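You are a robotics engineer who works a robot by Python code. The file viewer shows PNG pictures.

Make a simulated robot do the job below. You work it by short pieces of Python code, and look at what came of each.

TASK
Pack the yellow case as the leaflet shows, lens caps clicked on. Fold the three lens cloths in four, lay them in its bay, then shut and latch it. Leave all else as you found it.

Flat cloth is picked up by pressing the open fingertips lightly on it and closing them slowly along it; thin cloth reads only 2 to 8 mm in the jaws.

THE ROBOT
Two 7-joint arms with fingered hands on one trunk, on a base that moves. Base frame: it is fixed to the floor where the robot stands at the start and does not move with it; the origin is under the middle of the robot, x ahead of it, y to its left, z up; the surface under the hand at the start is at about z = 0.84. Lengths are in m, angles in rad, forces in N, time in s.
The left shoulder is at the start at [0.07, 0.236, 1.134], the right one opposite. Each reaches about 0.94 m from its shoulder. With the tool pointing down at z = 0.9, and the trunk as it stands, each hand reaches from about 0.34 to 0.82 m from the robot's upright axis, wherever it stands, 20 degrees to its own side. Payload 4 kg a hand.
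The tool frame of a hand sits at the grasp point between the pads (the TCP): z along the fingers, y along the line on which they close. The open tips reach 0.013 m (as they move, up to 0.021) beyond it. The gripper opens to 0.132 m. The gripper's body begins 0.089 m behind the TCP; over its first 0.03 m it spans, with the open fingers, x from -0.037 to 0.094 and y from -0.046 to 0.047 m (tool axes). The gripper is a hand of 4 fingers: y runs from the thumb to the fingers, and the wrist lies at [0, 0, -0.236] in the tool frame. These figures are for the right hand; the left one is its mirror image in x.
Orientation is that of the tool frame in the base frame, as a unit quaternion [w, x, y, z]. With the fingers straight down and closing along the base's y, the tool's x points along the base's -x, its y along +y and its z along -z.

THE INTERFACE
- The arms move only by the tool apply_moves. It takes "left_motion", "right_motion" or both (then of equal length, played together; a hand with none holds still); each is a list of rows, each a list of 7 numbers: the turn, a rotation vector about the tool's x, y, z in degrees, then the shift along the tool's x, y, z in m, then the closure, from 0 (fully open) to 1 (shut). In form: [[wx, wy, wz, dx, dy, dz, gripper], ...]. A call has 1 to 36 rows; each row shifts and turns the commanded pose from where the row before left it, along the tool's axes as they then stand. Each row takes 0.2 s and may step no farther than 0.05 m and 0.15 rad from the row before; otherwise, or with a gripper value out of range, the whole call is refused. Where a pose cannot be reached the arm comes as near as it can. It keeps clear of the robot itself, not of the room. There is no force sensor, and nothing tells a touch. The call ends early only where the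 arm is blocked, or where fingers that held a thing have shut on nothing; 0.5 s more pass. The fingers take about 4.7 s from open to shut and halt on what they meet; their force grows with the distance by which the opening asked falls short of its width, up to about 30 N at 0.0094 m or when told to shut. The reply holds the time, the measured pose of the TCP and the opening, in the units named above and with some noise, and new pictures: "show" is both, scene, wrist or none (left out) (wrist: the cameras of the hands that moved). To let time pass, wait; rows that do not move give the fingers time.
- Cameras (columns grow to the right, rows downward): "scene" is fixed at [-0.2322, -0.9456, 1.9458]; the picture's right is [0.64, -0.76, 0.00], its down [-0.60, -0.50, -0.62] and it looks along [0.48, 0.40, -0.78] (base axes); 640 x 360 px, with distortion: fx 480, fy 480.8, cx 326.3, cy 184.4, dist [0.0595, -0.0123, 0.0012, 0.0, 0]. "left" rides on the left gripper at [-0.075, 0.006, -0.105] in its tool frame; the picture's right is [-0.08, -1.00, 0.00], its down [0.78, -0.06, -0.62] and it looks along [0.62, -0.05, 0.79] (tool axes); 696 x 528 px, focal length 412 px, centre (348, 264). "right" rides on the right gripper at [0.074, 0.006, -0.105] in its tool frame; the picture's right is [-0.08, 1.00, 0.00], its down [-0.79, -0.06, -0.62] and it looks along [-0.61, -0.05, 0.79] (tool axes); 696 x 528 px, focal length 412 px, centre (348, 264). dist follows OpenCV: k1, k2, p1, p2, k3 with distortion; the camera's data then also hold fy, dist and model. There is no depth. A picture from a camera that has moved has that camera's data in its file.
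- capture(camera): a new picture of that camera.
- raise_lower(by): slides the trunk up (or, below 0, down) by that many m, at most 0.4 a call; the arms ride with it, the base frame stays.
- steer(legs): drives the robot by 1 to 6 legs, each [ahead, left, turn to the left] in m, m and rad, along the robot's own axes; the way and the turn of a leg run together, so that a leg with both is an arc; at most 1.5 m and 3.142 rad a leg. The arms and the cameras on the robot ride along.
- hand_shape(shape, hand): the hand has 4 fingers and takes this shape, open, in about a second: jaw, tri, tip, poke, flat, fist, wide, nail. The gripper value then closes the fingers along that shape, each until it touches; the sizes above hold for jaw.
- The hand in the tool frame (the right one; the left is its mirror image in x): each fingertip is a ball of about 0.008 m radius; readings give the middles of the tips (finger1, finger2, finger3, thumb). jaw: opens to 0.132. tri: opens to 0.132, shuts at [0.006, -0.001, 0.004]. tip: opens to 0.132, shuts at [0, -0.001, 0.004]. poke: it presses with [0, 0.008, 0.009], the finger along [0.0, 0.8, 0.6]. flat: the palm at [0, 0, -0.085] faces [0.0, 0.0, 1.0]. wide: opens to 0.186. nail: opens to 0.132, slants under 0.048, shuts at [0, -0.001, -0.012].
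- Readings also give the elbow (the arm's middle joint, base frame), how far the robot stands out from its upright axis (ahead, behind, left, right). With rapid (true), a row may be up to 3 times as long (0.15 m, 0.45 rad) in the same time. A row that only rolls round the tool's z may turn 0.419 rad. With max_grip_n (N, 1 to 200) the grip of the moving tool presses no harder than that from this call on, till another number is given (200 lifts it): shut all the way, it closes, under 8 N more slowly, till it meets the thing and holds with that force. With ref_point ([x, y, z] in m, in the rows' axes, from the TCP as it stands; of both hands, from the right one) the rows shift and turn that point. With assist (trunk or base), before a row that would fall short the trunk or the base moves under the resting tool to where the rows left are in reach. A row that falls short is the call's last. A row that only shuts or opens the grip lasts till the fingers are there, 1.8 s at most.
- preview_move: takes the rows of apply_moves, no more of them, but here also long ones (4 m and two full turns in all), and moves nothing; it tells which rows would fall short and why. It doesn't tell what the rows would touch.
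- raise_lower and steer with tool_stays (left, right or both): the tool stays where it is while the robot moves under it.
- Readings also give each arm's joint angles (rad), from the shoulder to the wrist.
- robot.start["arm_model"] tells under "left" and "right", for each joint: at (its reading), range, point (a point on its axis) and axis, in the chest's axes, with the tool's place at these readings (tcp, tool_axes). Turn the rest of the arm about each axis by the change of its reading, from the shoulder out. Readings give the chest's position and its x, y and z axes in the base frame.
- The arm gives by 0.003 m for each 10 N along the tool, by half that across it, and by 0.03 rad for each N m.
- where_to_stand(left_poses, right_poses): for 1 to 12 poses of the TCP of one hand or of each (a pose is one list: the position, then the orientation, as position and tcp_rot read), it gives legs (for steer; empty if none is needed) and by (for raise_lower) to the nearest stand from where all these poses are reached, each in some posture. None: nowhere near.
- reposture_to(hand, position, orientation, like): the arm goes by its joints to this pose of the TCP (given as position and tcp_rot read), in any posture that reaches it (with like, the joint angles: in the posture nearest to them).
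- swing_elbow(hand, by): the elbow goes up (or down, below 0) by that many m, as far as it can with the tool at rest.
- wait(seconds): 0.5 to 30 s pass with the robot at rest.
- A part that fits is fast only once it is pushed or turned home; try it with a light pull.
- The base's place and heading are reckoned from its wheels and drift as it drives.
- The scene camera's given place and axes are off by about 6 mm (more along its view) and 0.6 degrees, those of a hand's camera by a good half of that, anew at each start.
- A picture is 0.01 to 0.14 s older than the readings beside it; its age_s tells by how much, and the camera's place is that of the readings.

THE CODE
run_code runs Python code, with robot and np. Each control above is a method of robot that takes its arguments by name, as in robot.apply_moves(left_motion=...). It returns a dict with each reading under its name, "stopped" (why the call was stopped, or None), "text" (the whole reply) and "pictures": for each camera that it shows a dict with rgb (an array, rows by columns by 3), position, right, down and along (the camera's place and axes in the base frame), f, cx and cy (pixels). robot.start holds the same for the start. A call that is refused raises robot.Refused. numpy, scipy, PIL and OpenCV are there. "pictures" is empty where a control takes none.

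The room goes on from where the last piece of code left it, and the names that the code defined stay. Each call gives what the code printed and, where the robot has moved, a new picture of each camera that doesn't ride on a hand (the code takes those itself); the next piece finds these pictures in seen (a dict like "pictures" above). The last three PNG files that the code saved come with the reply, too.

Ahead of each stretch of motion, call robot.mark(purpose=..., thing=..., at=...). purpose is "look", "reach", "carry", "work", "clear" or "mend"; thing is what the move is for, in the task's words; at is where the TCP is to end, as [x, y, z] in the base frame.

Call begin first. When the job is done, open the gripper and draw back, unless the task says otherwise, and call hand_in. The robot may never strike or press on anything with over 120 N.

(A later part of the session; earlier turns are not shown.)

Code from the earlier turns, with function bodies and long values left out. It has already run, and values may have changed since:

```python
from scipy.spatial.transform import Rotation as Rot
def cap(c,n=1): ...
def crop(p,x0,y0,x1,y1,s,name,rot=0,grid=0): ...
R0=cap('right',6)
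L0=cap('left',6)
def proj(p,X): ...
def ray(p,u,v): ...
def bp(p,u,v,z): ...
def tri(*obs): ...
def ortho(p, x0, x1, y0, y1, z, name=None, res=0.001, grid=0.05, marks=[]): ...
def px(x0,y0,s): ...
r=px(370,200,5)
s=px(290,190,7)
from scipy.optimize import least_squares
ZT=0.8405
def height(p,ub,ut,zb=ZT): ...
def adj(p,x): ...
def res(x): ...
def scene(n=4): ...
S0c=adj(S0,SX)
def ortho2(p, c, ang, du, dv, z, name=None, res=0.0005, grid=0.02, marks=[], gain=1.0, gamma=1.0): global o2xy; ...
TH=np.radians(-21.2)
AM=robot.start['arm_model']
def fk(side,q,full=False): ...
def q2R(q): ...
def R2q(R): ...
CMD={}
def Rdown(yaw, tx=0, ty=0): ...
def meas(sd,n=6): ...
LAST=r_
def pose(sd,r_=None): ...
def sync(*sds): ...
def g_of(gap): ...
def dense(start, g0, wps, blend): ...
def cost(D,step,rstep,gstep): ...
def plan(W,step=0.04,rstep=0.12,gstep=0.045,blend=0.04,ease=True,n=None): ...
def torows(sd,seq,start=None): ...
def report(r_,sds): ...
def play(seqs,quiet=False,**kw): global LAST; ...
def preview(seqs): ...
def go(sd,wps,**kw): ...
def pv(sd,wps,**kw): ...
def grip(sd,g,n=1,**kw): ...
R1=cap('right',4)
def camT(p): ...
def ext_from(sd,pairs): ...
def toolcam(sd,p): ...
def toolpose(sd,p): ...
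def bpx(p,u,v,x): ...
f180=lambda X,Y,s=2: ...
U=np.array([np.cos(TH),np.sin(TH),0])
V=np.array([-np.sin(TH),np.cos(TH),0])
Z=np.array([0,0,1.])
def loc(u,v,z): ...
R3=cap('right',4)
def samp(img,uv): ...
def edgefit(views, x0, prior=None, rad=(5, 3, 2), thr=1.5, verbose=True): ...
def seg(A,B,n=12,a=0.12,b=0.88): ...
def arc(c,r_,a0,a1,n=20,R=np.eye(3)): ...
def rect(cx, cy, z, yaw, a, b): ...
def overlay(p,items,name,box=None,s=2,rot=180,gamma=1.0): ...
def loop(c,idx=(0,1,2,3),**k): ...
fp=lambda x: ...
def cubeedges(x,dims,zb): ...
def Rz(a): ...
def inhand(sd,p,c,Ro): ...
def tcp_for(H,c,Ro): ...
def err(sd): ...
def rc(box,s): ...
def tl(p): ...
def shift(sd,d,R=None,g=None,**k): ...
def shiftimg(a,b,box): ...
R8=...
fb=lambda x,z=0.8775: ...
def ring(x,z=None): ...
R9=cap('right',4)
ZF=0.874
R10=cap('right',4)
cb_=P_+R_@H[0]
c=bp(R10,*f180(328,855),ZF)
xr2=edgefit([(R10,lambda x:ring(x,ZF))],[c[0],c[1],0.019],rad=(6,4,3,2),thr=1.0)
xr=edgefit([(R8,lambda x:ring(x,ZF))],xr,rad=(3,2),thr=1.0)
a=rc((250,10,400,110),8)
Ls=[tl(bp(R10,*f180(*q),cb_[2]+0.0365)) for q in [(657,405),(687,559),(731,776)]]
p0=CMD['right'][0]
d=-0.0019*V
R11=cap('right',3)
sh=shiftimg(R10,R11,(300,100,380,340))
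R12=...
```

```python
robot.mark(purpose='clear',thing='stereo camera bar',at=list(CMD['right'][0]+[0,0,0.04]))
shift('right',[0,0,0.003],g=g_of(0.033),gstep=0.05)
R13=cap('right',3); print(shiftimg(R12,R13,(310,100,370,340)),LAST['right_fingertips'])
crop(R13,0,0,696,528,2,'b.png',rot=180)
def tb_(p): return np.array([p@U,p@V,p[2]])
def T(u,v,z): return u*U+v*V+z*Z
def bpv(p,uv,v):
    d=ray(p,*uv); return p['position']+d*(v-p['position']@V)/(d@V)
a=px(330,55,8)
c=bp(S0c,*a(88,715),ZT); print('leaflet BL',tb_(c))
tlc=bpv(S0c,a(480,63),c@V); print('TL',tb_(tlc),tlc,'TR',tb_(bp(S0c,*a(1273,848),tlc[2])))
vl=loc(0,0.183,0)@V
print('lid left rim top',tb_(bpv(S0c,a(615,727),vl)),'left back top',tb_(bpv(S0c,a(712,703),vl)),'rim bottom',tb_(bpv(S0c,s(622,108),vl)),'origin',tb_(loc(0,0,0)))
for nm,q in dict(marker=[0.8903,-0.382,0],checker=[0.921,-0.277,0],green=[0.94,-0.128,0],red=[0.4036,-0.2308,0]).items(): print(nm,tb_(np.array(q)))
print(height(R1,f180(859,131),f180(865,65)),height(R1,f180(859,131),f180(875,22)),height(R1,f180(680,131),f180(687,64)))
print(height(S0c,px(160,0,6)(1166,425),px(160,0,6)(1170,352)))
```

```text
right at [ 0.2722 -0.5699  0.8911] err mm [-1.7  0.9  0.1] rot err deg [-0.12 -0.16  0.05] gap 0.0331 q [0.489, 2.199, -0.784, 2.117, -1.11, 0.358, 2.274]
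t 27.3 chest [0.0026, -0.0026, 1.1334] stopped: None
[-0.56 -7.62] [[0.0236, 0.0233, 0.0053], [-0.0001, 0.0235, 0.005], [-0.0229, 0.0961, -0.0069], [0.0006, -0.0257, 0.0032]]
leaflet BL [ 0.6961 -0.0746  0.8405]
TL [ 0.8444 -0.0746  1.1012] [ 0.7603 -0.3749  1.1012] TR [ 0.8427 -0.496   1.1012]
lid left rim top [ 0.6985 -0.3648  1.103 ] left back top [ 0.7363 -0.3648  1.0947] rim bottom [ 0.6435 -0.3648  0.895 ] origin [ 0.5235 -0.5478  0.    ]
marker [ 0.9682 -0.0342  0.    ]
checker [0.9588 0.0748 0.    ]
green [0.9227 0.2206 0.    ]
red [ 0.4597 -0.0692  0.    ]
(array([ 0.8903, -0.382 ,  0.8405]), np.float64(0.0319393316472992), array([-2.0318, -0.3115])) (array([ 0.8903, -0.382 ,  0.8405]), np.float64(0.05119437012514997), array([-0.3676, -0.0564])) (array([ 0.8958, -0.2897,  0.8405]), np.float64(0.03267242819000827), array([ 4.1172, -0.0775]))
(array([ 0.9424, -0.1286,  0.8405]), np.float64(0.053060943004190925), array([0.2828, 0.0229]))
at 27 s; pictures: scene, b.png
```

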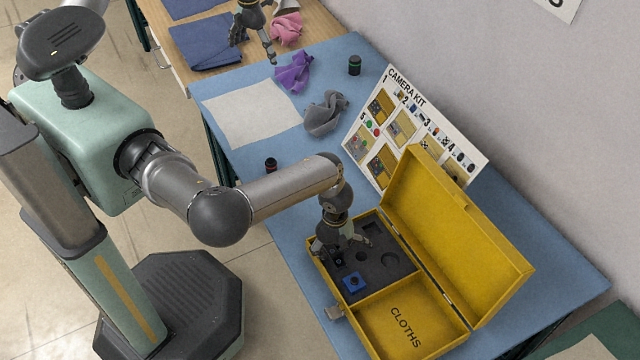

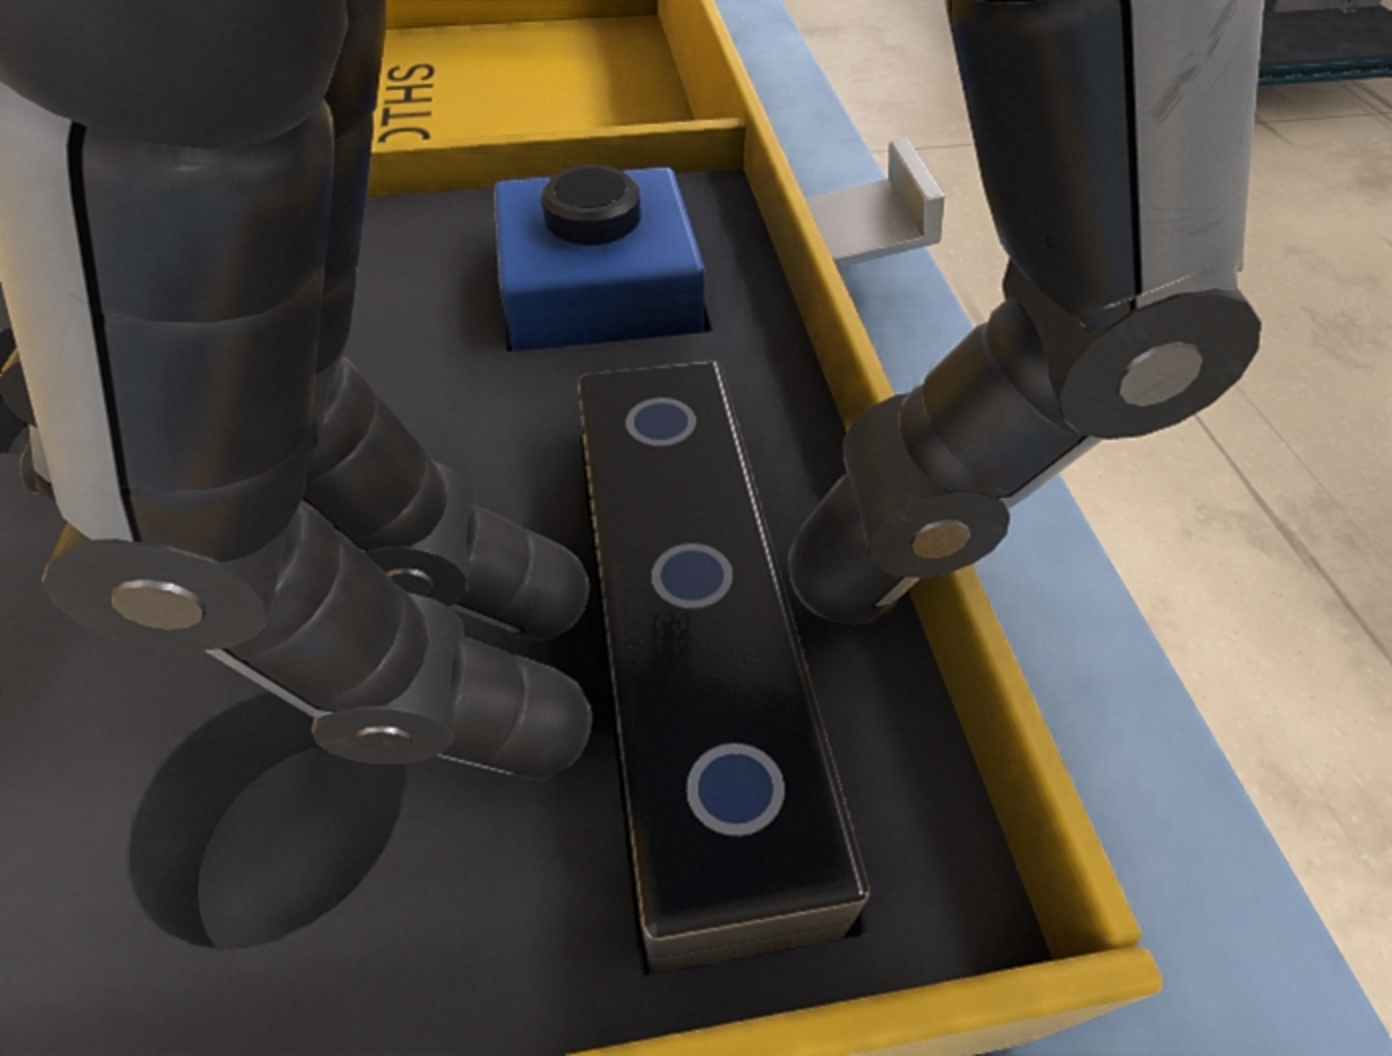

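```python
def ik(sd,p,R,q0,chest,elb=None,welb=0.02,wq=0.003):
    cpos,C=chest; pl=C.T@(np.array(p)-cpos); Rl=C.T@R; lo,hi=np.array(AM[sd]['range']).T
    q0=np.clip(q0,lo+0.021,hi-0.021)
    def f(q):
        P_,Rt,pts,ax=fk(sd,q,True)
        e=[P_+[0.003,-0.0017,-0.002]-pl,0.3*Rot.from_matrix(Rl.T@Rt).as_rotvec(),wq*(q-q0)]
        if elb is not None: e.append(welb*(pts[3]-C.T@(np.array(elb)-cpos)))
        return np.concatenate(e)
    o=least_squares(f,q0,bounds=(lo+0.02,hi-0.02)); 
    P_,Rt,pts,ax=fk(sd,o.x,True)
    return o.x,np.linalg.norm(o.fun[:6]),(pts@C.T+cpos)
def chest_now(): return np.array(LAST['chest position']),np.array(LAST['chest axes']).T
def obst():
    L=[]
    for t in np.linspace(0,1,12):
        for w in np.linspace(0,1,22):
            L.append(T(0.696+t*0.148,-0.0746-w*0.422,0.8405+t*0.2607))
            L.append(T(0.6435+t*0.055,-0.365-w*0.41,0.895+t*0.208))
    return np.array(L)
OB=obst()
def segd(A,B,P_):
    t=np.clip((P_-A)@(B-A)/((B-A)@(B-A)),0,1); return np.linalg.norm(A+t[:,None]*(B-A)-P_,axis=1).min()
def clear(pts,p,R,sd='right'):
    cam=p+R@np.array([0.075*(1 if sd=='right' else -1),0.006,-0.11])
    return dict(fore=round(segd(pts[3],pts[4],OB)-0.05,3),wr=round(segd(pts[4],pts[5],OB)-0.05,3),hand=round(segd(pts[5],p-R[:,2]*0.05,OB)-0.055,3),cam=round(np.linalg.norm(OB-cam,axis=1).min()-0.03,3))
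q_now=LAST['right_joint angles']
print('leg',tb_(bp(S0c,237,218,0)),'column front',tri((L0,283,255),(S0c,500/3,1020/3)))
for h in (0.0,0.1,0.2):
  for base in [(0.21,0.0),(0.24,0.0)]:
    ch=(np.array([base[0],base[1],1.134+h]),np.eye(3)); sh=ch[0]+[0.067,-0.233,0]
    for nm,p,yaw in [('marker',[0.89,-0.382,0.893],-60),('checker',[0.921,-0.277,0.875],-20),('green',[0.94,-0.128,0.885],-10)]:
        out=[]
        for e in ([0,0,0.5],[0,-0.35,0.35]):
            q,er,pts=ik('right',p,Rdown(yaw),[-0.7,2.3,0.7,1.2,-1.1,0.9,1.5],ch,elb=(sh+p)/2+e,welb=0.01)
            out.append((round(er,4),np.round(q,2),np.round(pts[3],2),clear(pts,np.array(p),Rdown(yaw))))
        print(h,base,nm); [print('    ',o) for o in out]
```

```text
24]), {'fore': np.float64(0.059), 'wr': np.float64(0.048), 'hand': np.float64(0.042), 'cam': np.float64(0.112)})
0.0 (0.21, 0.0) checker
     (np.float64(0.0689), array([-1.13,  2.55,  0.92,  1.31, -1.1 ,  0.41,  1.09]), array([ 0.56, -0.41,  1.25]), {'fore': np.float64(0.065), 'wr': np.float64(0.054), 'hand': np.float64(0.049), 'cam': np.float64(0.149)})
     (np.float64(0.0689), array([-1.13,  2.55,  0.92,  1.31, -1.1 ,  0.41,  1.09]), array([ 0.56, -0.41,  1.25]), {'fore': np.float64(0.065), 'wr': np.float64(0.054), 'hand': np.float64(0.049), 'cam': np.float64(0.149)})
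0.0 (0.21, 0.0) green
     (np.float64(0.132), array([-1.13,  2.55,  1.05,  1.52, -1.01,  0.31,  1.16]), array([ 0.56, -0.41,  1.25]), {'fore': np.float64(0.104), 'wr': np.float64(0.105), 'hand': np.float64(0.1), 'cam': np.float64(0.262)})
     (np.float64(0.132), array([-1.13,  2.55,  1.05,  1.52, -1.01,  0.31,  1.16]), array([ 0.56, -0.41,  1.25]), {'fore': np.float64(0.104), 'wr': np.float64(0.105), 'hand': np.float64(0.1), 'cam': np.float64(0.262)})
0.0 (0.24, 0.0) marker
     (np.float64(0.0076), array([-1.13,  2.55,  0.85,  1.11, -1.29,  0.52,  1.51]), array([ 0.59, -0.41,  1.24]), {'fore': np.float64(0.064), 'wr': np.float64(0.072), 'hand': np.float64(0.065), 'cam': np.float64(0.112)})
     (np.float64(0.0076), array([-1.13,  2.55,  0.85,  1.11, -1.29,  0.52,  1.51]), array([ 0.59, -0.41,  1.24]), {'fore': np.float64(0.064), 'wr': np.float64(0.072), 'hand': np.float64(0.065), 'cam': np.float64(0.112)})
0.0 (0.24, 0.0) checker
     (np.float64(0.0495), array([-1.13,  2.55,  0.93,  1.35, -1.16,  0.41,  1.1 ]), array([ 0.59, -0.41,  1.25]), {'fore': np.float64(0.068), 'wr': np.float64(0.076), 'hand': np.float64(0.072), 'cam': np.float64(0.149)})
     (np.float64(0.0495), array([-1.13,  2.55,  0.93,  1.35, -1.16,  0.41,  1.1 ]), array([ 0.59, -0.41,  1.25]), {'fore': np.float64(0.068), 'wr': np.float64(0.076), 'hand': np.float64(0.072), 'cam': np.float64(0.149)})
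0.0 (0.24, 0.0) green
     (np.float64(0.115), array([-1.13,  2.55,  1.07,  1.56, -1.06,  0.31,  1.19]), array([ 0.59, -0.41,  1.25]), {'fore': np.float64(0.101), 'wr': np.float64(0.121), 'hand': np.float64(0.116), 'cam': np.float64(0.262)})
     (np.float64(0.115), array([-1.13,  2.55,  1.07,  1.56, -1.06,  0.31,  1.19]), array([ 0.59, -0.41,  1.25]), {'fore': np.float64(0.101), 'wr': np.float64(0.121), 'hand': np.float64(0.116), 'cam': np.float64(0.262)})
0.1 (0.21, 0.0) marker
     (np.float64(0.0444), array([-1.13,  2.55,  0.55,  1.28, -0.81,  0.52,  1.78]), array([ 0.56, -0.41,  1.34]), {'fore': np.float64(0.067), 'wr': np.float64(0.038), 'hand': np.float64(0.03), 'cam': np.float64(0.112)})
     (np.float64(0.0444), array([-1.13,  2.55,  0.55,  1.28, -0.81,  0.52,  1.78]), array([ 0.56, -0.41,  1.34]), {'fore': np.float64(0.067), 'wr': np.float64(0.038), 'hand': np.float64(0.03), 'cam': np.float64(0.112)})
0.1 (0.21, 0.0) checker
     (np.float64(0.0915), array([-1.13,  2.55,  0.67,  1.44, -0.77,  0.37,  1.24]), array([ 0.56, -0.41,  1.34]), {'fore': np.float64(0.079), 'wr': np.float64(0.039), 'hand': np.float64(0.034), 'cam': np.float64(0.149)})
     (np.float64(0.0915), array([-1.13,  2.55,  0.67,  1.44, -0.77,  0.37,  1.24]), array([ 0.56, -0.41,  1.34]), {'fore': np.float64(0.079), 'wr': np.float64(0.039), 'hand': np.float64(0.034), 'cam': np.float64(0.149)})
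0.1 (0.21, 0.0) green
     (np.float64(0.154), array([-1.13,  2.55,  0.83,  1.61, -0.77,  0.26,  1.23]), array([ 0.56, -0.41,  1.34]), {'fore': np.float64(0.13), 'wr': np.float64(0.098), 'hand': np.float64(0.093), 'cam': np.float64(0.262)})
     (np.float64(0.154), array([-1.13,  2.55,  0.83,  1.61, -0.77,  0.26,  1.23]), array([ 0.56, -0.41,  1.34]), {'fore': np.float64(0.13), 'wr': np.float64(0.098), 'hand': np.float64(0.093), 'cam': np.float64(0.262)})
0.1 (0.24, 0.0) marker
     (np.float64(0.0243), array([-1.13,  2.55,  0.55,  1.3 , -0.85,  0.52,  1.78]), array([ 0.59, -0.41,  1.34]), {'fore': np.float64(0.076), 'wr': np.float64(0.056), 'hand': np.float64(0.049), 'cam': np.float64(0.112)})
     (np.float64(0.0243), array([-1.13,  2.55,  0.55,  1.3 , -0.85,  0.52,  1.78]), array([ 0.59, -0.41,  1.34]), {'fore': np.float64(0.076), 'wr': np.float64(0.056), 'hand': np.float64(0.049), 'cam': np.float64(0.112)})
0.1 (0.24, 0.0) checker
     (np.float64(0.0725), array([-1.13,  2.55,  0.67,  1.47, -0.8 ,  0.37,  1.25]), array([ 0.59, -0.41,  1.34]), {'fore': np.float64(0.086), 'wr': np.float64(0.057), 'hand': np.float64(0.052), 'cam': np.float64(0.149)})
     (np.float64(0.0725), array([-1.13,  2.55,  0.67,  1.47, -0.8 ,  0.37,  1.25]), array([ 0.59, -0.41,  1.34]), {'fore': np.float64(0.086), 'wr': np.float64(0.057), 'hand': np.float64(0.052), 'cam': np.float64(0.149)})
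0.1 (0.24, 0.0) green
     (np.float64(0.1371), array([-1.13,  2.55,  0.84,  1.64, -0.79,  0.26,  1.25]), array([ 0.59, -0.41,  1.34]), {'fore': np.float64(0.132), 'wr': np.float64(0.11), 'hand': np.float64(0.105), 'cam': np.float64(0.262)})
     (np.float64(0.1371), array([-1.13,  2.55,  0.84,  1.64, -0.79,  0.26,  1.25]), array([ 0.59, -0.41,  1.34]), {'fore': np.float64(0.132), 'wr': np.float64(0.11), 'hand': np.float64(0.105), 'cam': np.float64(0.262)})
0.2 (0.21, 0.0) marker
     (np.float64(0.0881), array([-1.13,  2.55,  0.34,  1.43, -0.49,  0.4 ,  1.95]), array([ 0.55, -0.42,  1.43]), {'fore': np.float64(0.096), 'wr': np.float64(0.039), 'hand': np.float64(0.011), 'cam': np.float64(0.112)})
     (np.float64(0.0881), array([-1.13,  2.55,  0.34,  1.43, -0.49,  0.4 ,  1.95]), array([ 0.55, -0.42,  1.43]), {'fore': np.float64(0.096), 'wr': np.float64(0.039), 'hand': np.float64(0.011), 'cam': np.float64(0.112)})
0.2 (0.21, 0.0) checker
     (np.float64(0.1371), array([-1.13,  2.55,  0.47,  1.55, -0.51,  0.28,  1.33]), array([ 0.56, -0.42,  1.44]), {'fore': np.float64(0.109), 'wr': np.float64(0.045), 'hand': np.float64(0.025), 'cam': np.float64(0.149)})
     (np.float64(0.1371), array([-1.13,  2.55,  0.47,  1.55, -0.51,  0.28,  1.33]), array([ 0.56, -0.42,  1.44]), {'fore': np.float64(0.109), 'wr': np.float64(0.045), 'hand': np.float64(0.025), 'cam': np.float64(0.149)})
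0.2 (0.21, 0.0) green
     (np.float64(0.1951), array([-1.13,  2.55,  0.65,  1.68, -0.56,  0.19,  1.27]), array([ 0.56, -0.41,  1.44]), {'fore': np.float64(0.156), 'wr': np.float64(0.106), 'hand': np.float64(0.097), 'cam': np.float64(0.262)})
     (np.float64(0.1951), array([-1.13,  2.55,  0.65,  1.68, -0.56,  0.19,  1.27]), array([ 0.56, -0.41,  1.44]), {'fore': np.float64(0.156), 'wr': np.float64(0.106), 'hand': np.float64(0.097), 'cam': np.float64(0.262)})
0.2 (0.24, 0.0) marker
     (np.float64(0.0694), array([-1.13,  2.55,  0.32,  1.46, -0.5 ,  0.39,  1.96]), array([ 0.58, -0.42,  1.43]), {'fore': np.float64(0.092), 'wr': np.float64(0.043), 'hand': np.float64(0.023), 'cam': np.float64(0.112)})
     (np.float64(0.0694), array([-1.13,  2.55,  0.32,  1.46, -0.5 ,  0.39,  1.96]), array([ 0.58, -0.42,  1.43]), {'fore': np.float64(0.092), 'wr': np.float64(0.043), 'hand': np.float64(0.023), 'cam': np.float64(0.112)})
0.2 (0.24, 0.0) checker
     (np.float64(0.1193), array([-1.13,  2.55,  0.46,  1.58, -0.53,  0.27,  1.35]), array([ 0.59, -0.42,  1.44]), {'fore': np.float64(0.106), 'wr': np.float64(0.049), 'hand': np.float64(0.036), 'cam': np.float64(0.149)})
     (np.float64(0.1193), array([-1.13,  2.55,  0.46,  1.58, -0.53,  0.27,  1.35]), array([ 0.59, -0.42,  1.44]), {'fore': np.float64(0.106), 'wr': np.float64(0.049), 'hand': np.float64(0.036), 'cam': np.float64(0.149)})
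0.2 (0.24, 0.0) green
     (np.float64(0.1788), array([-1.13,  2.55,  0.65,  1.71, -0.57,  0.18,  1.29]), array([ 0.59, -0.41,  1.44]), {'fore': np.float64(0.155), 'wr': np.float64(0.11), 'hand': np.float64(0.103), 'cam': np.float64(0.262)})
     (np.float64(0.1788), array([-1.13,  2.55,  0.65,  1.71, -0.57,  0.18,  1.29]), array([ 0.59, -0.41,  1.44]), {'fore': np.float64(0.155), 'wr': np.float64(0.11), 'hand': np.float64(0.103), 'cam': np.float64(0.262)})
at 27 s; pictures: none, as the robot has not moved
```

```python
print('leg',tb_(bp(S0c,237,218,0)),'column front',tri((L0,283,255),(S0c,500/3,1020/3)))
print('table edge u',tb_(bp(L0,1,119,ZT)),tb_(bp(L0,553,333,ZT)),'left',tb_(bp(S0c,188,85,ZT)),'far',tb_(bp(S0c,356,31,ZT)),tb_(bp(S0c,611,286,ZT)))
def stand(u,v,hd,h=0):
    p=T(u,v,1.134+h); return p,Rz(np.degrees(TH)+hd)
def Rt_(yaw,tx=0,ty=0): return Rdown(np.degrees(TH)+yaw,tx,ty)
def fam(sd,p,R,ch,seed):
    # sweep of elbow places
    sh=ch[0]+ch[1]@np.array([0.067,-0.233 if sd=='right' else 0.237,0]); w=p-R[:,2]*0.236; d=(w-sh)/np.linalg.norm(w-sh)
    a=np.cross(d,Z); a/=np.linalg.norm(a); b=np.cross(a,d)
    if sd=='left': a=-a
    out=[]
    for sw in (-30,0,30,60,90):
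        e=(sh+w)/2+0.3*(np.cos(np.radians(sw))*b+np.sin(np.radians(sw))*a)
        q,er,pts=ik(sd,p,R,seed,ch,elb=e,welb=0.01,wq=0.0003)
        c=clear(pts,p,R,sd)
        out.append(f"sw{sw}:"+('X%.3f'%er if er>0.002 else f"{np.round(q,1)} c={min(c.values()):.3f}"))
    return out
TG=[('marker',T(0.968,-0.034,0.893),-30),('checker',T(0.959,0.075,0.875),0),('green',T(0.923,0.221,0.885),0),('mpock',T(0.525,-0.47,0.905),0),('cpock',T(0.595,-0.415,0.89),0),('gpock',T(0.584,-0.516,0.90),0)]
for stn,seed in [((0.22,0.08,21.2,0.0),[2.1,0.3,-2.3,1.2,-1.1,0.9,1.5]),((0.15,0.06,60,0.0),[-0.3,2.3,0.3,1.2,-1.1,0.9,1.5])]:
    print(stn)
    for nm,p,y in TG:
        print(' ',nm); [print('     ',o) for o in fam('right',p,Rt_(y),stand(*stn),seed)[1:4]]
```

```text
leg [ 0.4322  0.4072 -0.    ] column front (array([-0.0933,  0.0327,  0.1467]), [0.09682141086777252, 0.0968214108677726])
table edge u [0.3671 0.4236 0.8405] [ 0.3688 -0.1867  0.8405] left [0.3676 0.4203 0.8405] far [1.0598 0.4266 0.8405] [ 1.0481 -0.8232  0.8405]
(0.22, 0.08, 21.2, 0.0)
  marker
      sw0:[ 2.1  0.5 -2.5  1.1 -1.1  0.7  1.5] c=0.066
      sw30:[ 2.1  0.5 -2.5  1.1 -1.1  0.7  1.5] c=0.066
      sw60:[ 2.   0.5 -2.3  1.  -1.3  0.6  1.3] c=0.063
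  checker
      sw0:[ 2.   0.3 -2.5  1.  -1.   0.8  1.2] c=0.099
      sw30:[ 2.   0.3 -2.5  1.  -1.   0.8  1.2] c=0.099
      sw60:[ 1.9  0.3 -2.4  0.9 -1.2  0.7  1. ] c=0.093
  green
      sw0:[ 1.9 -0.1 -2.5  0.8 -1.   0.9  1.3] c=0.191
      sw30:[ 1.9 -0.1 -2.5  0.8 -1.   0.9  1.3] c=0.191
      sw60:[ 1.9 -0.1 -2.5  0.8 -1.   0.9  1.3] c=0.191
  mpock
      sw0:[ 0.9  2.5 -1.3  2.1 -1.1  0.4  0.1] c=0.075
      sw30:[ 0.9  2.5 -1.3  2.1 -1.1  0.4  0.1] c=0.075
      sw60:[ 1.   2.5 -1.3  2.1 -1.3  0.3  0.1] c=0.075
  cpock
      sw0:[ 0.3  2.5 -1.2  2.2 -0.6  0.4  0.5] c=0.005
      sw30:[ 0.4  2.5 -1.1  2.2 -0.7  0.4  0.5] c=0.005
      sw60:[ 0.9  2.3 -1.2  2.1 -1.3  0.3  0.3] c=0.005
  gpock
      sw0:[ 0.   2.5 -1.4  1.9 -0.2  0.6  0.4] c=0.017
      sw30:[ 0.5  2.5 -1.3  1.9 -0.8  0.6  0.2] c=0.017
      sw60:[ 1.   2.3 -1.2  1.8 -1.3  0.4 -0. ] c=0.017
(0.15, 0.06, 60, 0.0)
  marker
      sw0:[-0.5  2.4 -0.9  1.4 -0.1  0.9  2. ] c=0.061
      sw30:[-0.2  2.2 -0.6  1.3 -0.8  0.8  1.5] c=0.073
      sw60:[-0.1  1.9 -0.3  1.1 -1.4  0.5  1.2] c=0.067
  checker
      sw0:[-0.6  2.5 -0.7  1.4 -0.1  0.8  1.6] c=0.114
      sw30:[-0.5  2.2 -0.3  1.3 -0.8  0.7  1.2] c=0.118
      sw60:[-0.6  1.9  0.2  1.2 -1.3  0.4  0.9] c=0.087
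  green
      sw0:[-0.7  2.5 -0.3  1.4 -0.3  0.8  1.7] c=0.226
      sw30:[-0.7  2.4  0.   1.3 -0.8  0.7  1.5] c=0.210
      sw60:[-0.9  2.1  0.6  1.2 -1.3  0.5  1.1] c=0.155
  mpock
      sw0:X0.012
      sw30:X0.012
      sw60:X0.012
  cpock
      sw0:[ 0.3  2.5 -2.3  1.9  0.2  0.6  0.6] c=0.005
      sw30:[ 0.3  2.5 -2.3  1.9  0.2  0.6  0.6] c=0.005
      sw60:[ 0.3  2.5 -2.3  1.9  0.2  0.6  0.6] c=0.005
  gpock
      sw0:[ 0.6  2.5 -2.5  1.5  0.   0.8  0.4] c=0.017
      sw30:[ 0.6  2.5 -2.5  1.5  0.   0.8  0.4] c=0.017
      sw60:[ 0.6  2.5 -2.5  1.5  0.   0.8  0.4] c=0.017
at 27 s; pictures: none, as the robot has not moved
```

```python
def bpy(p,uv,y):
    d=ray(p,*uv); return p['position']+d*(y-p['position'][1])/d[1]
for y in (-0.07,-0.09,-0.11): print('col',bpy(S0c,(105,240),y),bpy(S0c,(166,335),y))
for y in (-0.13,-0.16): print('chest',bpy(S0c,(113,215),y),bpy(S0c,(152,192),y),bpy(S0c,(150,118),y))
for z in (0.15,0.25): print('base',[bp(S0c,*q,z) for q in [(150,255),(205,250),(241,280),(243,330)]])
for stn in [(0.25,0.04,0,0.0),(0.24,0.06,10,0.0)]:
    print(stn)
    for nm,p,y in TG:
        seed=[2.1,0.3,-2.3,1.2,-1.1,0.9,1.5] if 'pock' not in nm else [2.0,1.2,-2.0,1.9,-1.3,0.5,0.3]
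        print(' ',nm); [print('     ',o) for o in fam('right',p,Rt_(y),stand(*stn),seed)[1:4]]
```

```text
col [-0.0617 -0.07    0.8462] [-0.0565 -0.07    0.1854]
col [-0.0657 -0.09    0.8715] [-0.0606 -0.09    0.2259]
col [-0.0697 -0.11    0.8968] [-0.0647 -0.11    0.2663]
chest [-0.0295 -0.13    0.9804] [ 0.0789 -0.13    0.9643] [ 0.1417 -0.13    1.1768]
chest [-0.0371 -0.16    1.0162] [ 0.0673 -0.16    1.0007] [ 0.1278 -0.16    1.2054]
base [array([0.1229, 0.2745, 0.15  ]), array([0.2865, 0.1168, 0.15  ]), array([ 0.2859, -0.1033,  0.15  ]), array([ 0.1444, -0.2615,  0.15  ])]
base [array([0.103 , 0.2069, 0.25  ]), array([0.2575, 0.058 , 0.25  ]), array([ 0.257 , -0.1499,  0.25  ]), array([ 0.1233, -0.2993,  0.25  ])]
(0.25, 0.04, 0, 0.0)
  marker
      sw0:X0.009
      sw30:X0.009
      sw60:X0.009
  checker
      sw0:X0.024
      sw30:X0.024
      sw60:X0.024
  green
      sw0:X0.067
      sw30:X0.067
      sw60:X0.067
  mpock
      sw0:[ 0.1  2.5 -0.7  2.3 -0.6  0.4  0.5] c=0.075
      sw30:[ 0.2  2.5 -0.7  2.3 -0.7  0.4  0.5] c=0.075
      sw60:[ 0.6  2.1 -0.7  2.3 -1.3  0.3  0.4] c=0.075
  cpock
      sw0:X0.063
      sw30:X0.063
      sw60:X0.063
  gpock
      sw0:X0.110
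      sw30:X0.110
      sw60:X0.110
(0.24, 0.06, 10, 0.0)
  marker
      sw0:[ 2.   0.1 -2.5  0.9 -1.   0.9  1.5] c=0.057
      sw30:[ 2.   0.1 -2.5  0.9 -1.   0.9  1.5] c=0.057
      sw60:[ 2.   0.1 -2.5  0.9 -1.   0.9  1.5] c=0.057
  checker
      sw0:[ 1.9 -0.1 -2.5  0.6 -1.1  1.   1. ] c=0.098
      sw30:[ 1.9 -0.1 -2.5  0.7 -1.1  1.   1. ] c=0.098
      sw60:[ 1.9 -0.1 -2.5  0.7 -1.1  1.   1. ] c=0.098
  green
      sw0:X0.020
      sw30:X0.020
      sw60:X0.020
  mpock
      sw0:[ 0.4  2.5 -1.   2.2 -0.7  0.4  0.4] c=0.075
      sw30:[ 0.4  2.5 -1.   2.2 -0.7  0.4  0.4] c=0.075
      sw60:[ 0.9  2.3 -1.   2.2 -1.3  0.3  0.3] c=0.075
  cpock
      sw0:[ 0.1  2.5 -0.8  2.3 -0.5  0.4  0.7] c=0.005
      sw30:[ 0.2  2.4 -0.8  2.3 -0.7  0.4  0.6] c=0.005
      sw60:[ 0.7  2.1 -0.8  2.2 -1.3  0.3  0.5] c=0.005
  gpock
      sw0:[-0.   2.5 -1.   2.  -0.4  0.6  0.5] c=0.017
      sw30:[ 0.3  2.4 -0.9  2.  -0.7  0.5  0.3] c=0.017
      sw60:[ 0.8  2.1 -1.   1.9 -1.3  0.3  0.1] c=0.017
at 27 s; pictures: none, as the robot has not moved
```

```python
def margin(sd,p,R,ch,seed):
    cpos,C=ch; pl=C.T@(np.array(p)-cpos); Rl=C.T@R; lo,hi=np.array(AM[sd]['range']).T
    lo=lo.copy(); lo[3]=0.45
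    def f(q):
        P_,Rt=fk(sd,q); m=np.minimum(q-lo,hi-q)
        return np.concatenate([P_+[0.003,-0.0017,-0.002]-pl,0.3*Rot.from_matrix(Rl.T@Rt).as_rotvec(),0.01*np.maximum(0.4-m,0)])
    o=least_squares(f,np.clip(seed,lo+.01,hi-.01),max_nfev=40); q=o.x
    return np.minimum(q-lo,hi-q).min()-10*np.linalg.norm(o.fun[:6]),q
res_=[]
for hd in (40,48,56):
  for u in (0.16,0.20,0.24):
    for v in (-0.04,0.02,0.08):
        ms=[margin('right',p,Rt_(y),stand(u,v,hd),[-0.5,2.2,0,1.2,-1.,0.7,1.3] if 'pock' not in nm else [1.0,2.3,-1.9,1.9,-0.8,0.5,0.3])[0] for nm,p,y in TG]
        res_.append((round(min(ms),2),hd,u,v,np.round(ms,2)))
for r_ in sorted(res_,key=lambda t:-t[0])[:10]: print(r_)
```

```text
(np.float64(0.07), 48, 0.16, 0.08, array([0.4 , 0.31, 0.07, 0.13, 0.33, 0.23]))
(np.float64(0.06), 48, 0.2, 0.08, array([0.4 , 0.37, 0.14, 0.06, 0.35, 0.17]))
(np.float64(0.02), 56, 0.16, 0.08, array([0.4 , 0.4 , 0.28, 0.02, 0.14, 0.06]))
(np.float64(-0.0), 56, 0.16, 0.02, array([ 0.4 ,  0.38,  0.14, -0.  ,  0.29,  0.11]))
(np.float64(-0.01), 40, 0.24, 0.08, array([ 0.37,  0.26, -0.01,  0.2 ,  0.24,  0.28]))
(np.float64(-0.01), 48, 0.2, 0.02, array([ 0.38,  0.27, -0.01,  0.12,  0.26,  0.2 ]))
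(np.float64(-0.01), 48, 0.24, 0.02, array([ 0.4 ,  0.33,  0.05, -0.01,  0.28,  0.1 ]))
(np.float64(-0.01), 48, 0.24, 0.08, array([ 0.4 ,  0.4 ,  0.19, -0.01,  0.24,  0.11]))
(np.float64(-0.04), 56, 0.16, -0.04, array([ 0.4 ,  0.27, -0.04,  0.07,  0.27,  0.13]))
(np.float64(-0.04), 56, 0.2, 0.08, array([ 0.4 ,  0.4 ,  0.32, -0.04,  0.06,  0.  ]))
at 27 s; pictures: none, as the robot has not moved
```

```python
p0=CMD['right'][0]
W=[(p0+[0,0,0.03],None),(p0+[0.01,0.03,0.08],Rdown(-105),g_of(0.045)),(np.array([0.31,-0.40,1.01]),Rdown(-57),g_of(0.055))]
robot.mark(purpose='reach',thing='orange marker',at=[0.89,-0.382,0.89])
pv('right',W); go('right',W,blend=0.025)
S4=scene(6)
def drive(u,v,hd,**k):
    global LAST
    x,y,h=LAST['robot x, y, heading']; t=T(u,v,0); th=TH+np.radians(hd)-h
    d=Rz(-np.degrees(h))@(t-[x,y,0])
    if abs(th)>1e-4:
        M=np.array([[np.sin(th),-(1-np.cos(th))],[1-np.cos(th),np.sin(th)]])/th; a=np.linalg.solve(M,d[:2])
    else: a=d[:2]
    r_=robot.steer(legs=[[float(a[0]),float(a[1]),float(th)]],**k); LAST=r_; sync()
    x,y,h=r_['robot x, y, heading']; print('leg',a,th,'now',tb_(np.array([x,y,0])),np.degrees(h-TH),r_['stopped'])
    for sd in ('left','right'): print(sd,tb_(pose(sd)[0]),r_[sd+'_joint angles'])
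    return r_
if not LAST['stopped']:
    r_=drive(0.18,0.08,47); print(r_['text'])
    R14=cap('right',4); crop(R14,0,0,696,528,2,'a.png',rot=180)
    L1=cap('left',4); crop(L1,0,0,696,528,2,'b.png')
```

```text
11 rows: every row is in reach
right fingertips at the last pose, as now bent (base frame): [[0.316, -0.367, 1.005], [0.328, -0.386, 1.005], [0.401, -0.366, 1.017], [0.286, -0.413, 1.006]]
right at [ 0.3081 -0.3995  1.0098] err mm [-1.9  0.5 -0.2] rot err deg [ 0.15 -0.21  0.13] gap 0.0539 q [0.326, 2.339, -0.059, 2.403, -1.169, 0.7, 1.822]
t 30.0 chest [0.0027, -0.0022, 1.1333] stopped: None
leg [ 0.1947 -0.0332] 0.44929494701453704 now [0.1772 0.081  0.    ] 47.09769233991321 None
left [0.5823 0.4748 1.0881] [2.41, -0.157, -2.217, 1.127, -1.29, 1.063, -1.984]
right [0.6806 0.0366 1.0102] [0.328, 2.34, -0.061, 2.403, -1.169, 0.702, 1.822]
t: 32.3
left_position: [0.7146, 0.2321, 1.0881]
left_tcp_rot: [0.001, -0.227, 0.974, 0.002]
left_finger_gap: 0.1319
left_shape: jaw
left_fingertips: [[-0.0229, 0.0735, 0.005], [-0.0002, 0.0742, 0.0047], [0.0235, 0.0743, 0.0051], [0.0, -0.0763, 0.004]]
left_joint angles: [2.41, -0.157, -2.217, 1.127, -1.29, 1.063, -1.984]
left_elbow: [0.4061, 0.289, 1.3729]
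right_position: [0.6478, -0.212, 1.0102]
right_tcp_rot: [0.001, 0.269, 0.963, -0.001]
right_finger_gap: 0.0542
right_shape: tri
right_fingertips: [[0.0237, 0.0358, 0.0066], [0.0002, 0.0359, 0.0047], [-0.0233, 0.1021, -0.0113], [0.0002, -0.0369, 0.0039]]
right_joint angles: [0.328, 2.34, -0.061, 2.403, -1.169, 0.702, 1.822]
right_elbow: [0.429, -0.4149, 1.3711]
trunk travel left (down, up): [-0.613, 0.327]
robot x, y, heading: [0.1945, 0.0114, 0.452]
stands out: [0.66, 0.29, 0.3, 0.57]
chest position: [0.1993, 0.0115, 1.1334]
chest axes: [[0.8987, 0.4385, -0.0025], [-0.4385, 0.8987, 0.0017], [0.003, -0.0005, 1.0]]
at 32 s; pictures: scene, a.png, b.png
```

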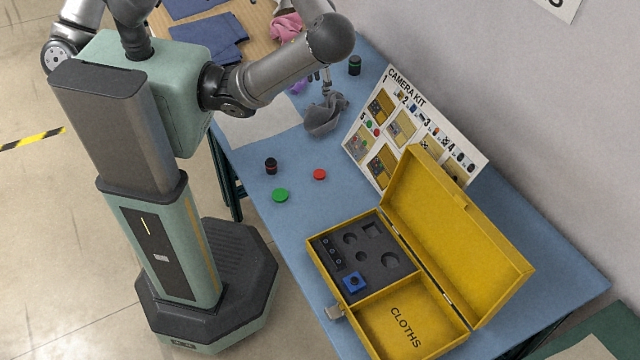

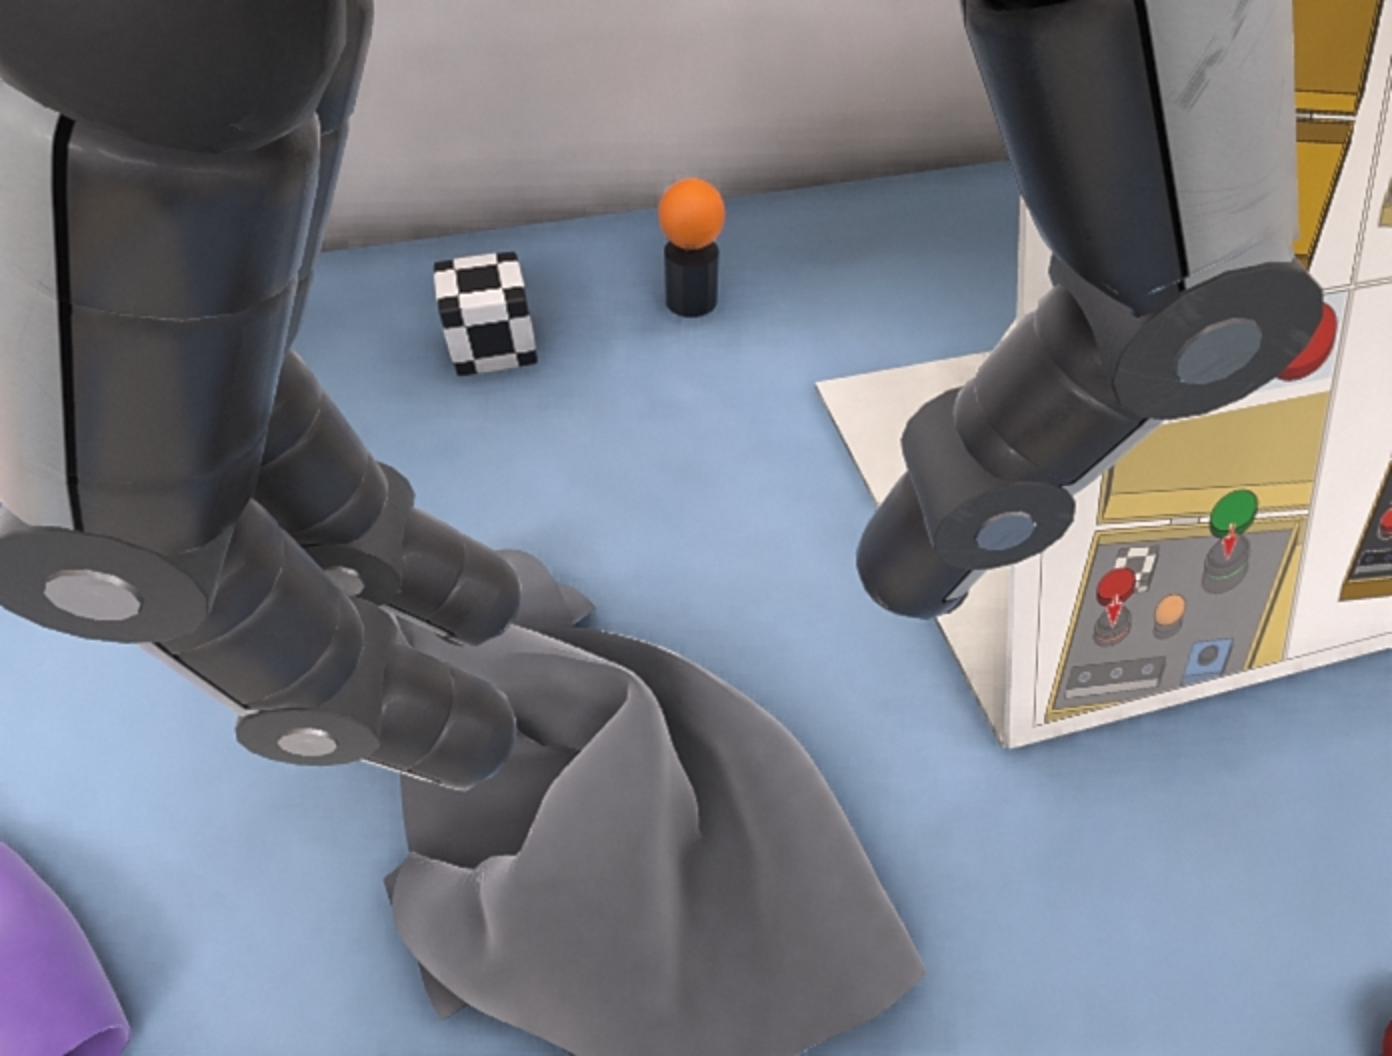

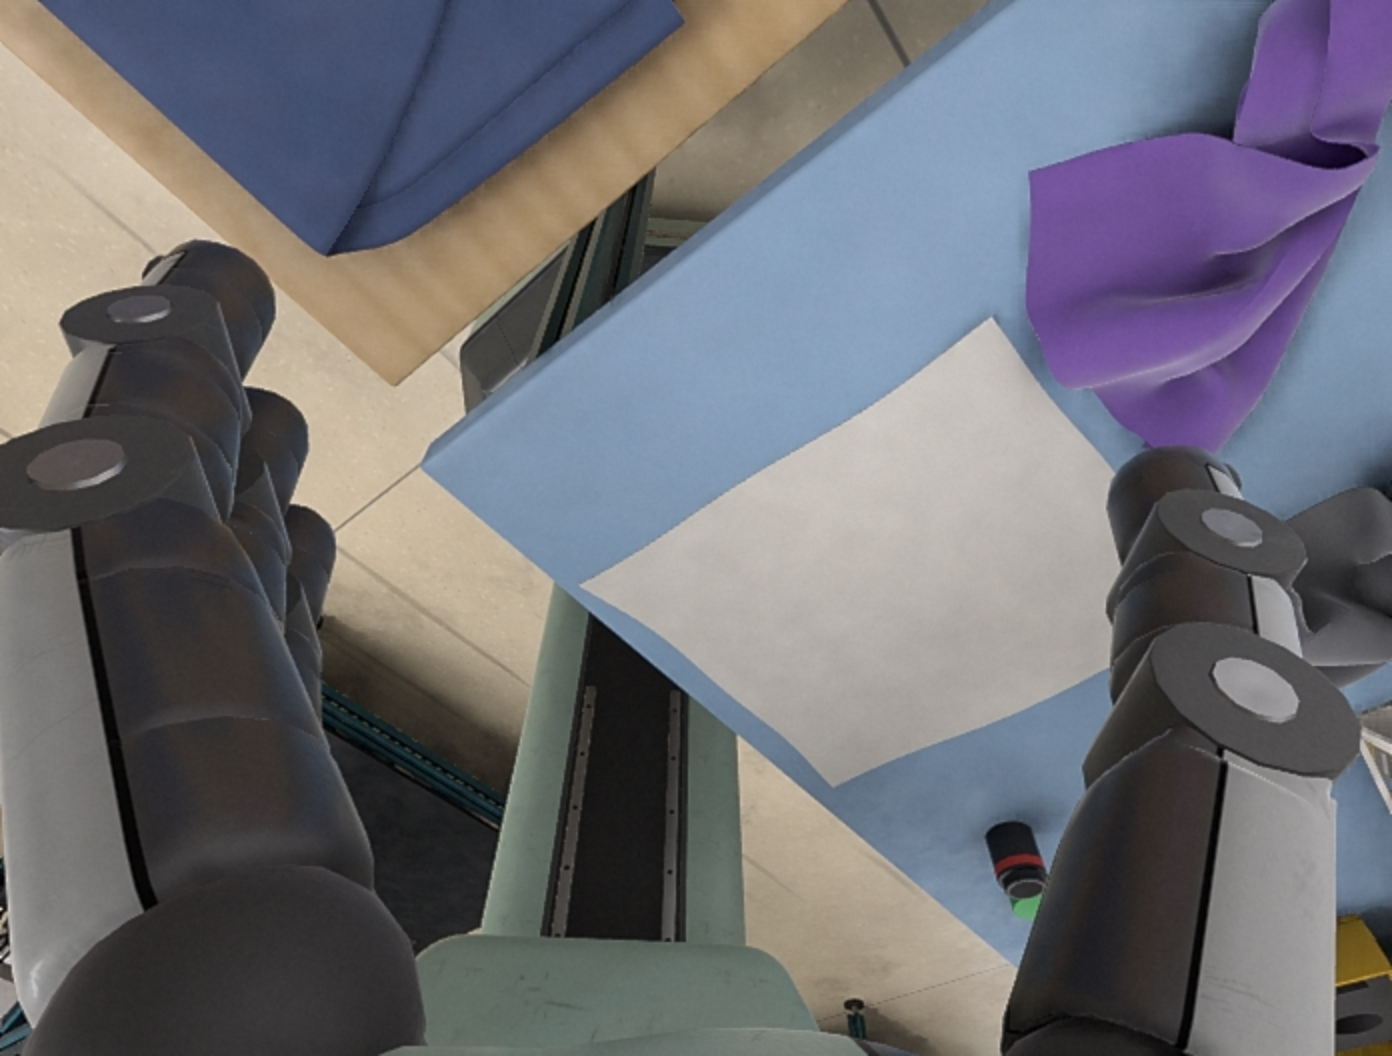

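```python
print('leaflet corner now',tb_(bp(R14,*f180(1003,749),0.842)),'before',tb_(bp(R1,*f180(823,562),0.842)),tb_(bp(R0,*r(374,842),0.842)))
print('white corner',tb_(bp(L1,580/2,585/2,0.842)),tb_(bp(L1,835/2,786/2,0.842)),'before',tb_(bp(L0,134,162,0.842)),tb_(bp(L0,383.5,251,0.842)))
print('base plate',tb_(bp(R14,*f180(815,383),0.843)),'far edge',tb_(bp(R14,*f180(600,215),0.841)))
B=bp(R14,*f180(691,300),0.841); print('marker',tb_(B),height(R14,f180(691,300),f180(692,214),0.841),height(R14,f180(691,300),f180(692,247),0.841))
d=np.linalg.norm(B+[0,0,0.052]-R14['position']); print('ball dia',66/2/412.3*(B+[0,0,0.052]-R14['position'])@R14['along'],'base dia',51/2/412.3*(B-R14['position'])@R14['along'])
print('checker',tb_(bp(R14,*f180(457,377),0.841)),tb_(bp(R14,*f180(538,364),0.841)))
crop(R14,300,320,500,450,7,'a.png',rot=180)
```

```text
leaflet corner now [ 0.6935 -0.0787  0.842 ] before [ 0.6936 -0.0776  0.842 ] [ 0.6973 -0.0739  0.842 ]
white corner [0.3807 0.3279 0.842 ] [0.3923 0.0753 0.842 ] before [0.3771 0.3154 0.842 ] [0.3883 0.0643 0.842 ]
base plate [ 0.8863 -0.0782  0.843 ] far edge [ 1.0615 -0.0042  0.841 ]
marker [ 0.9674 -0.0367  0.841 ] (array([ 0.8887, -0.384 ,  0.841 ]), np.float64(0.05060742911310098), array([ 0.5519, -0.0009])) (array([ 0.8887, -0.384 ,  0.841 ]), np.float64(0.032305064848574344), array([ 0.5248, -0.0009]))
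ball dia 0.032330474973696115 base dia 0.027508890055578845
checker [0.9361 0.0903 0.841 ] [0.9359 0.0503 0.841 ]
at 32 s; pictures: a.png
```

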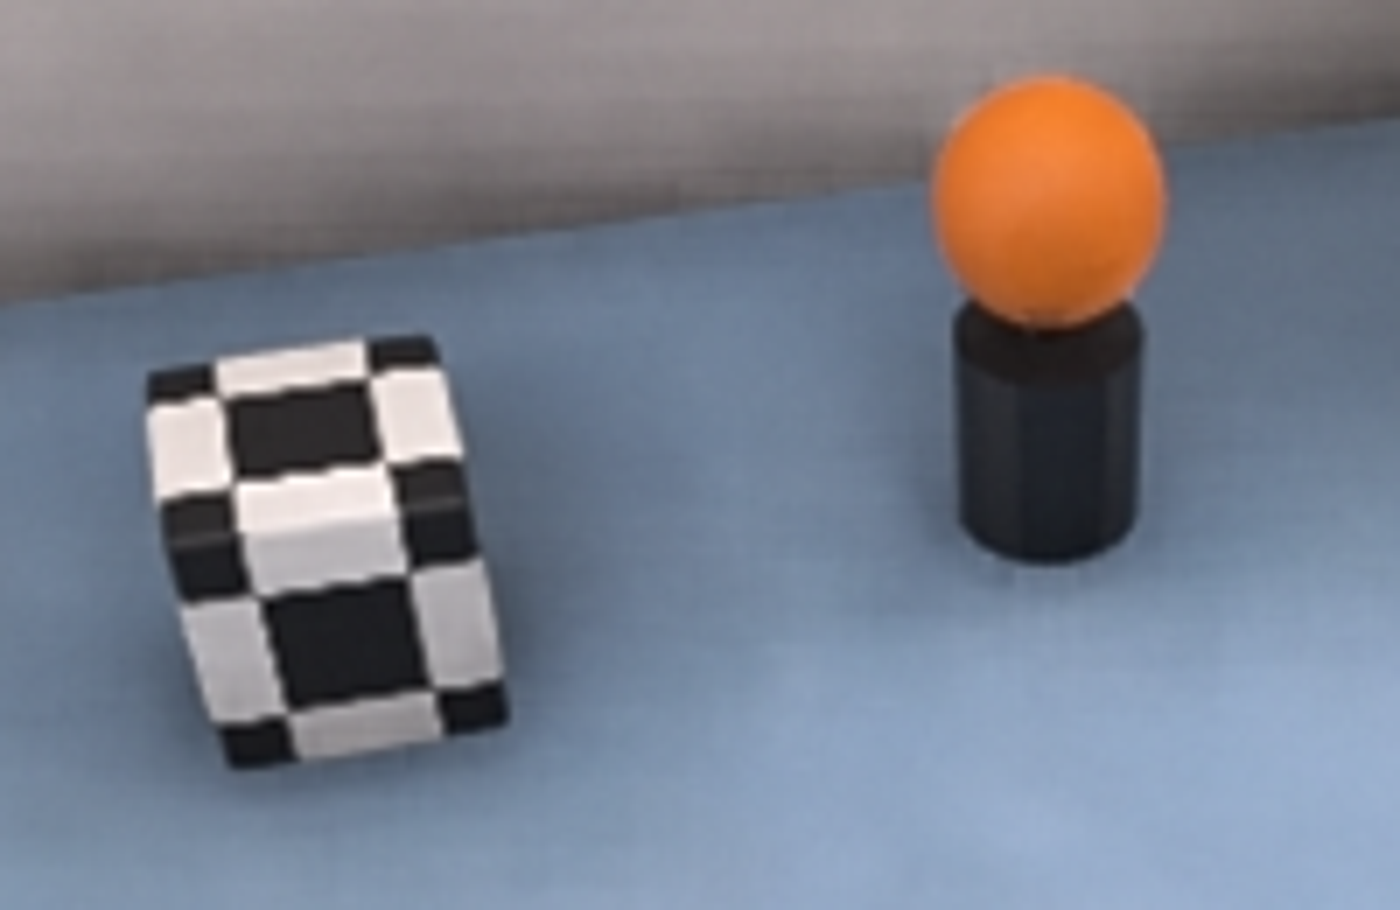

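```python
def armclear(sd='right',dz=0):
    q=LAST[sd+'_joint angles']; cpos,C=chest_now(); P_,R_,pts,ax=fk(sd,q,True); pts=pts@C.T+cpos+dz*Z; p,R=pose(sd)
    print('elbow',tb_(pts[3]),'wrist',tb_(pts[4]),{k:float(v) for k,v in clear(pts,p+dz*Z,R,sd).items()})
Rm=Rt_(-10)
cm=np.array([0.8887,-0.384,0.8916]); tm=cm-Rm@np.array([0.006,-0.0005,0.0042])
W=[(T(0.90,0.035,0.995),Rm),(tm+[0,0,0.055],Rm,g_of(0.056))]
pv('right',W); go('right',W,blend=0.05); armclear(); armclear(dz=-0.055)
R15=cap('right',4); crop(R15,0,0,696,528,2,'a.png',rot=180)
```

```text
10 rows: every row is in reach
right fingertips at the last pose, as now bent (base frame): [[0.893, -0.344, 0.945], [0.913, -0.356, 0.946], [0.967, -0.311, 0.963], [0.875, -0.418, 0.947]]
right at [ 0.8941 -0.3873  0.9513] err mm [ 0.  -0.6  0.5] rot err deg [-0.08  0.14 -0.1 ] gap 0.0548 q [-0.443, 2.29, -0.162, 1.302, -1.031, 0.796, 1.072]
t 34.7 chest [0.2004, 0.0111, 1.1327] stopped: None
elbow [ 0.6784 -0.1153  1.3227] wrist [ 0.9259 -0.0047  1.2454] {'fore': 0.12, 'wr': 0.108, 'hand': 0.078, 'cam': 0.059}
elbow [ 0.6784 -0.1153  1.2677] wrist [ 0.9259 -0.0047  1.1904] {'fore': 0.068, 'wr': 0.082, 'hand': 0.077, 'cam': 0.081}
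at 35 s; pictures: scene, a.png
```

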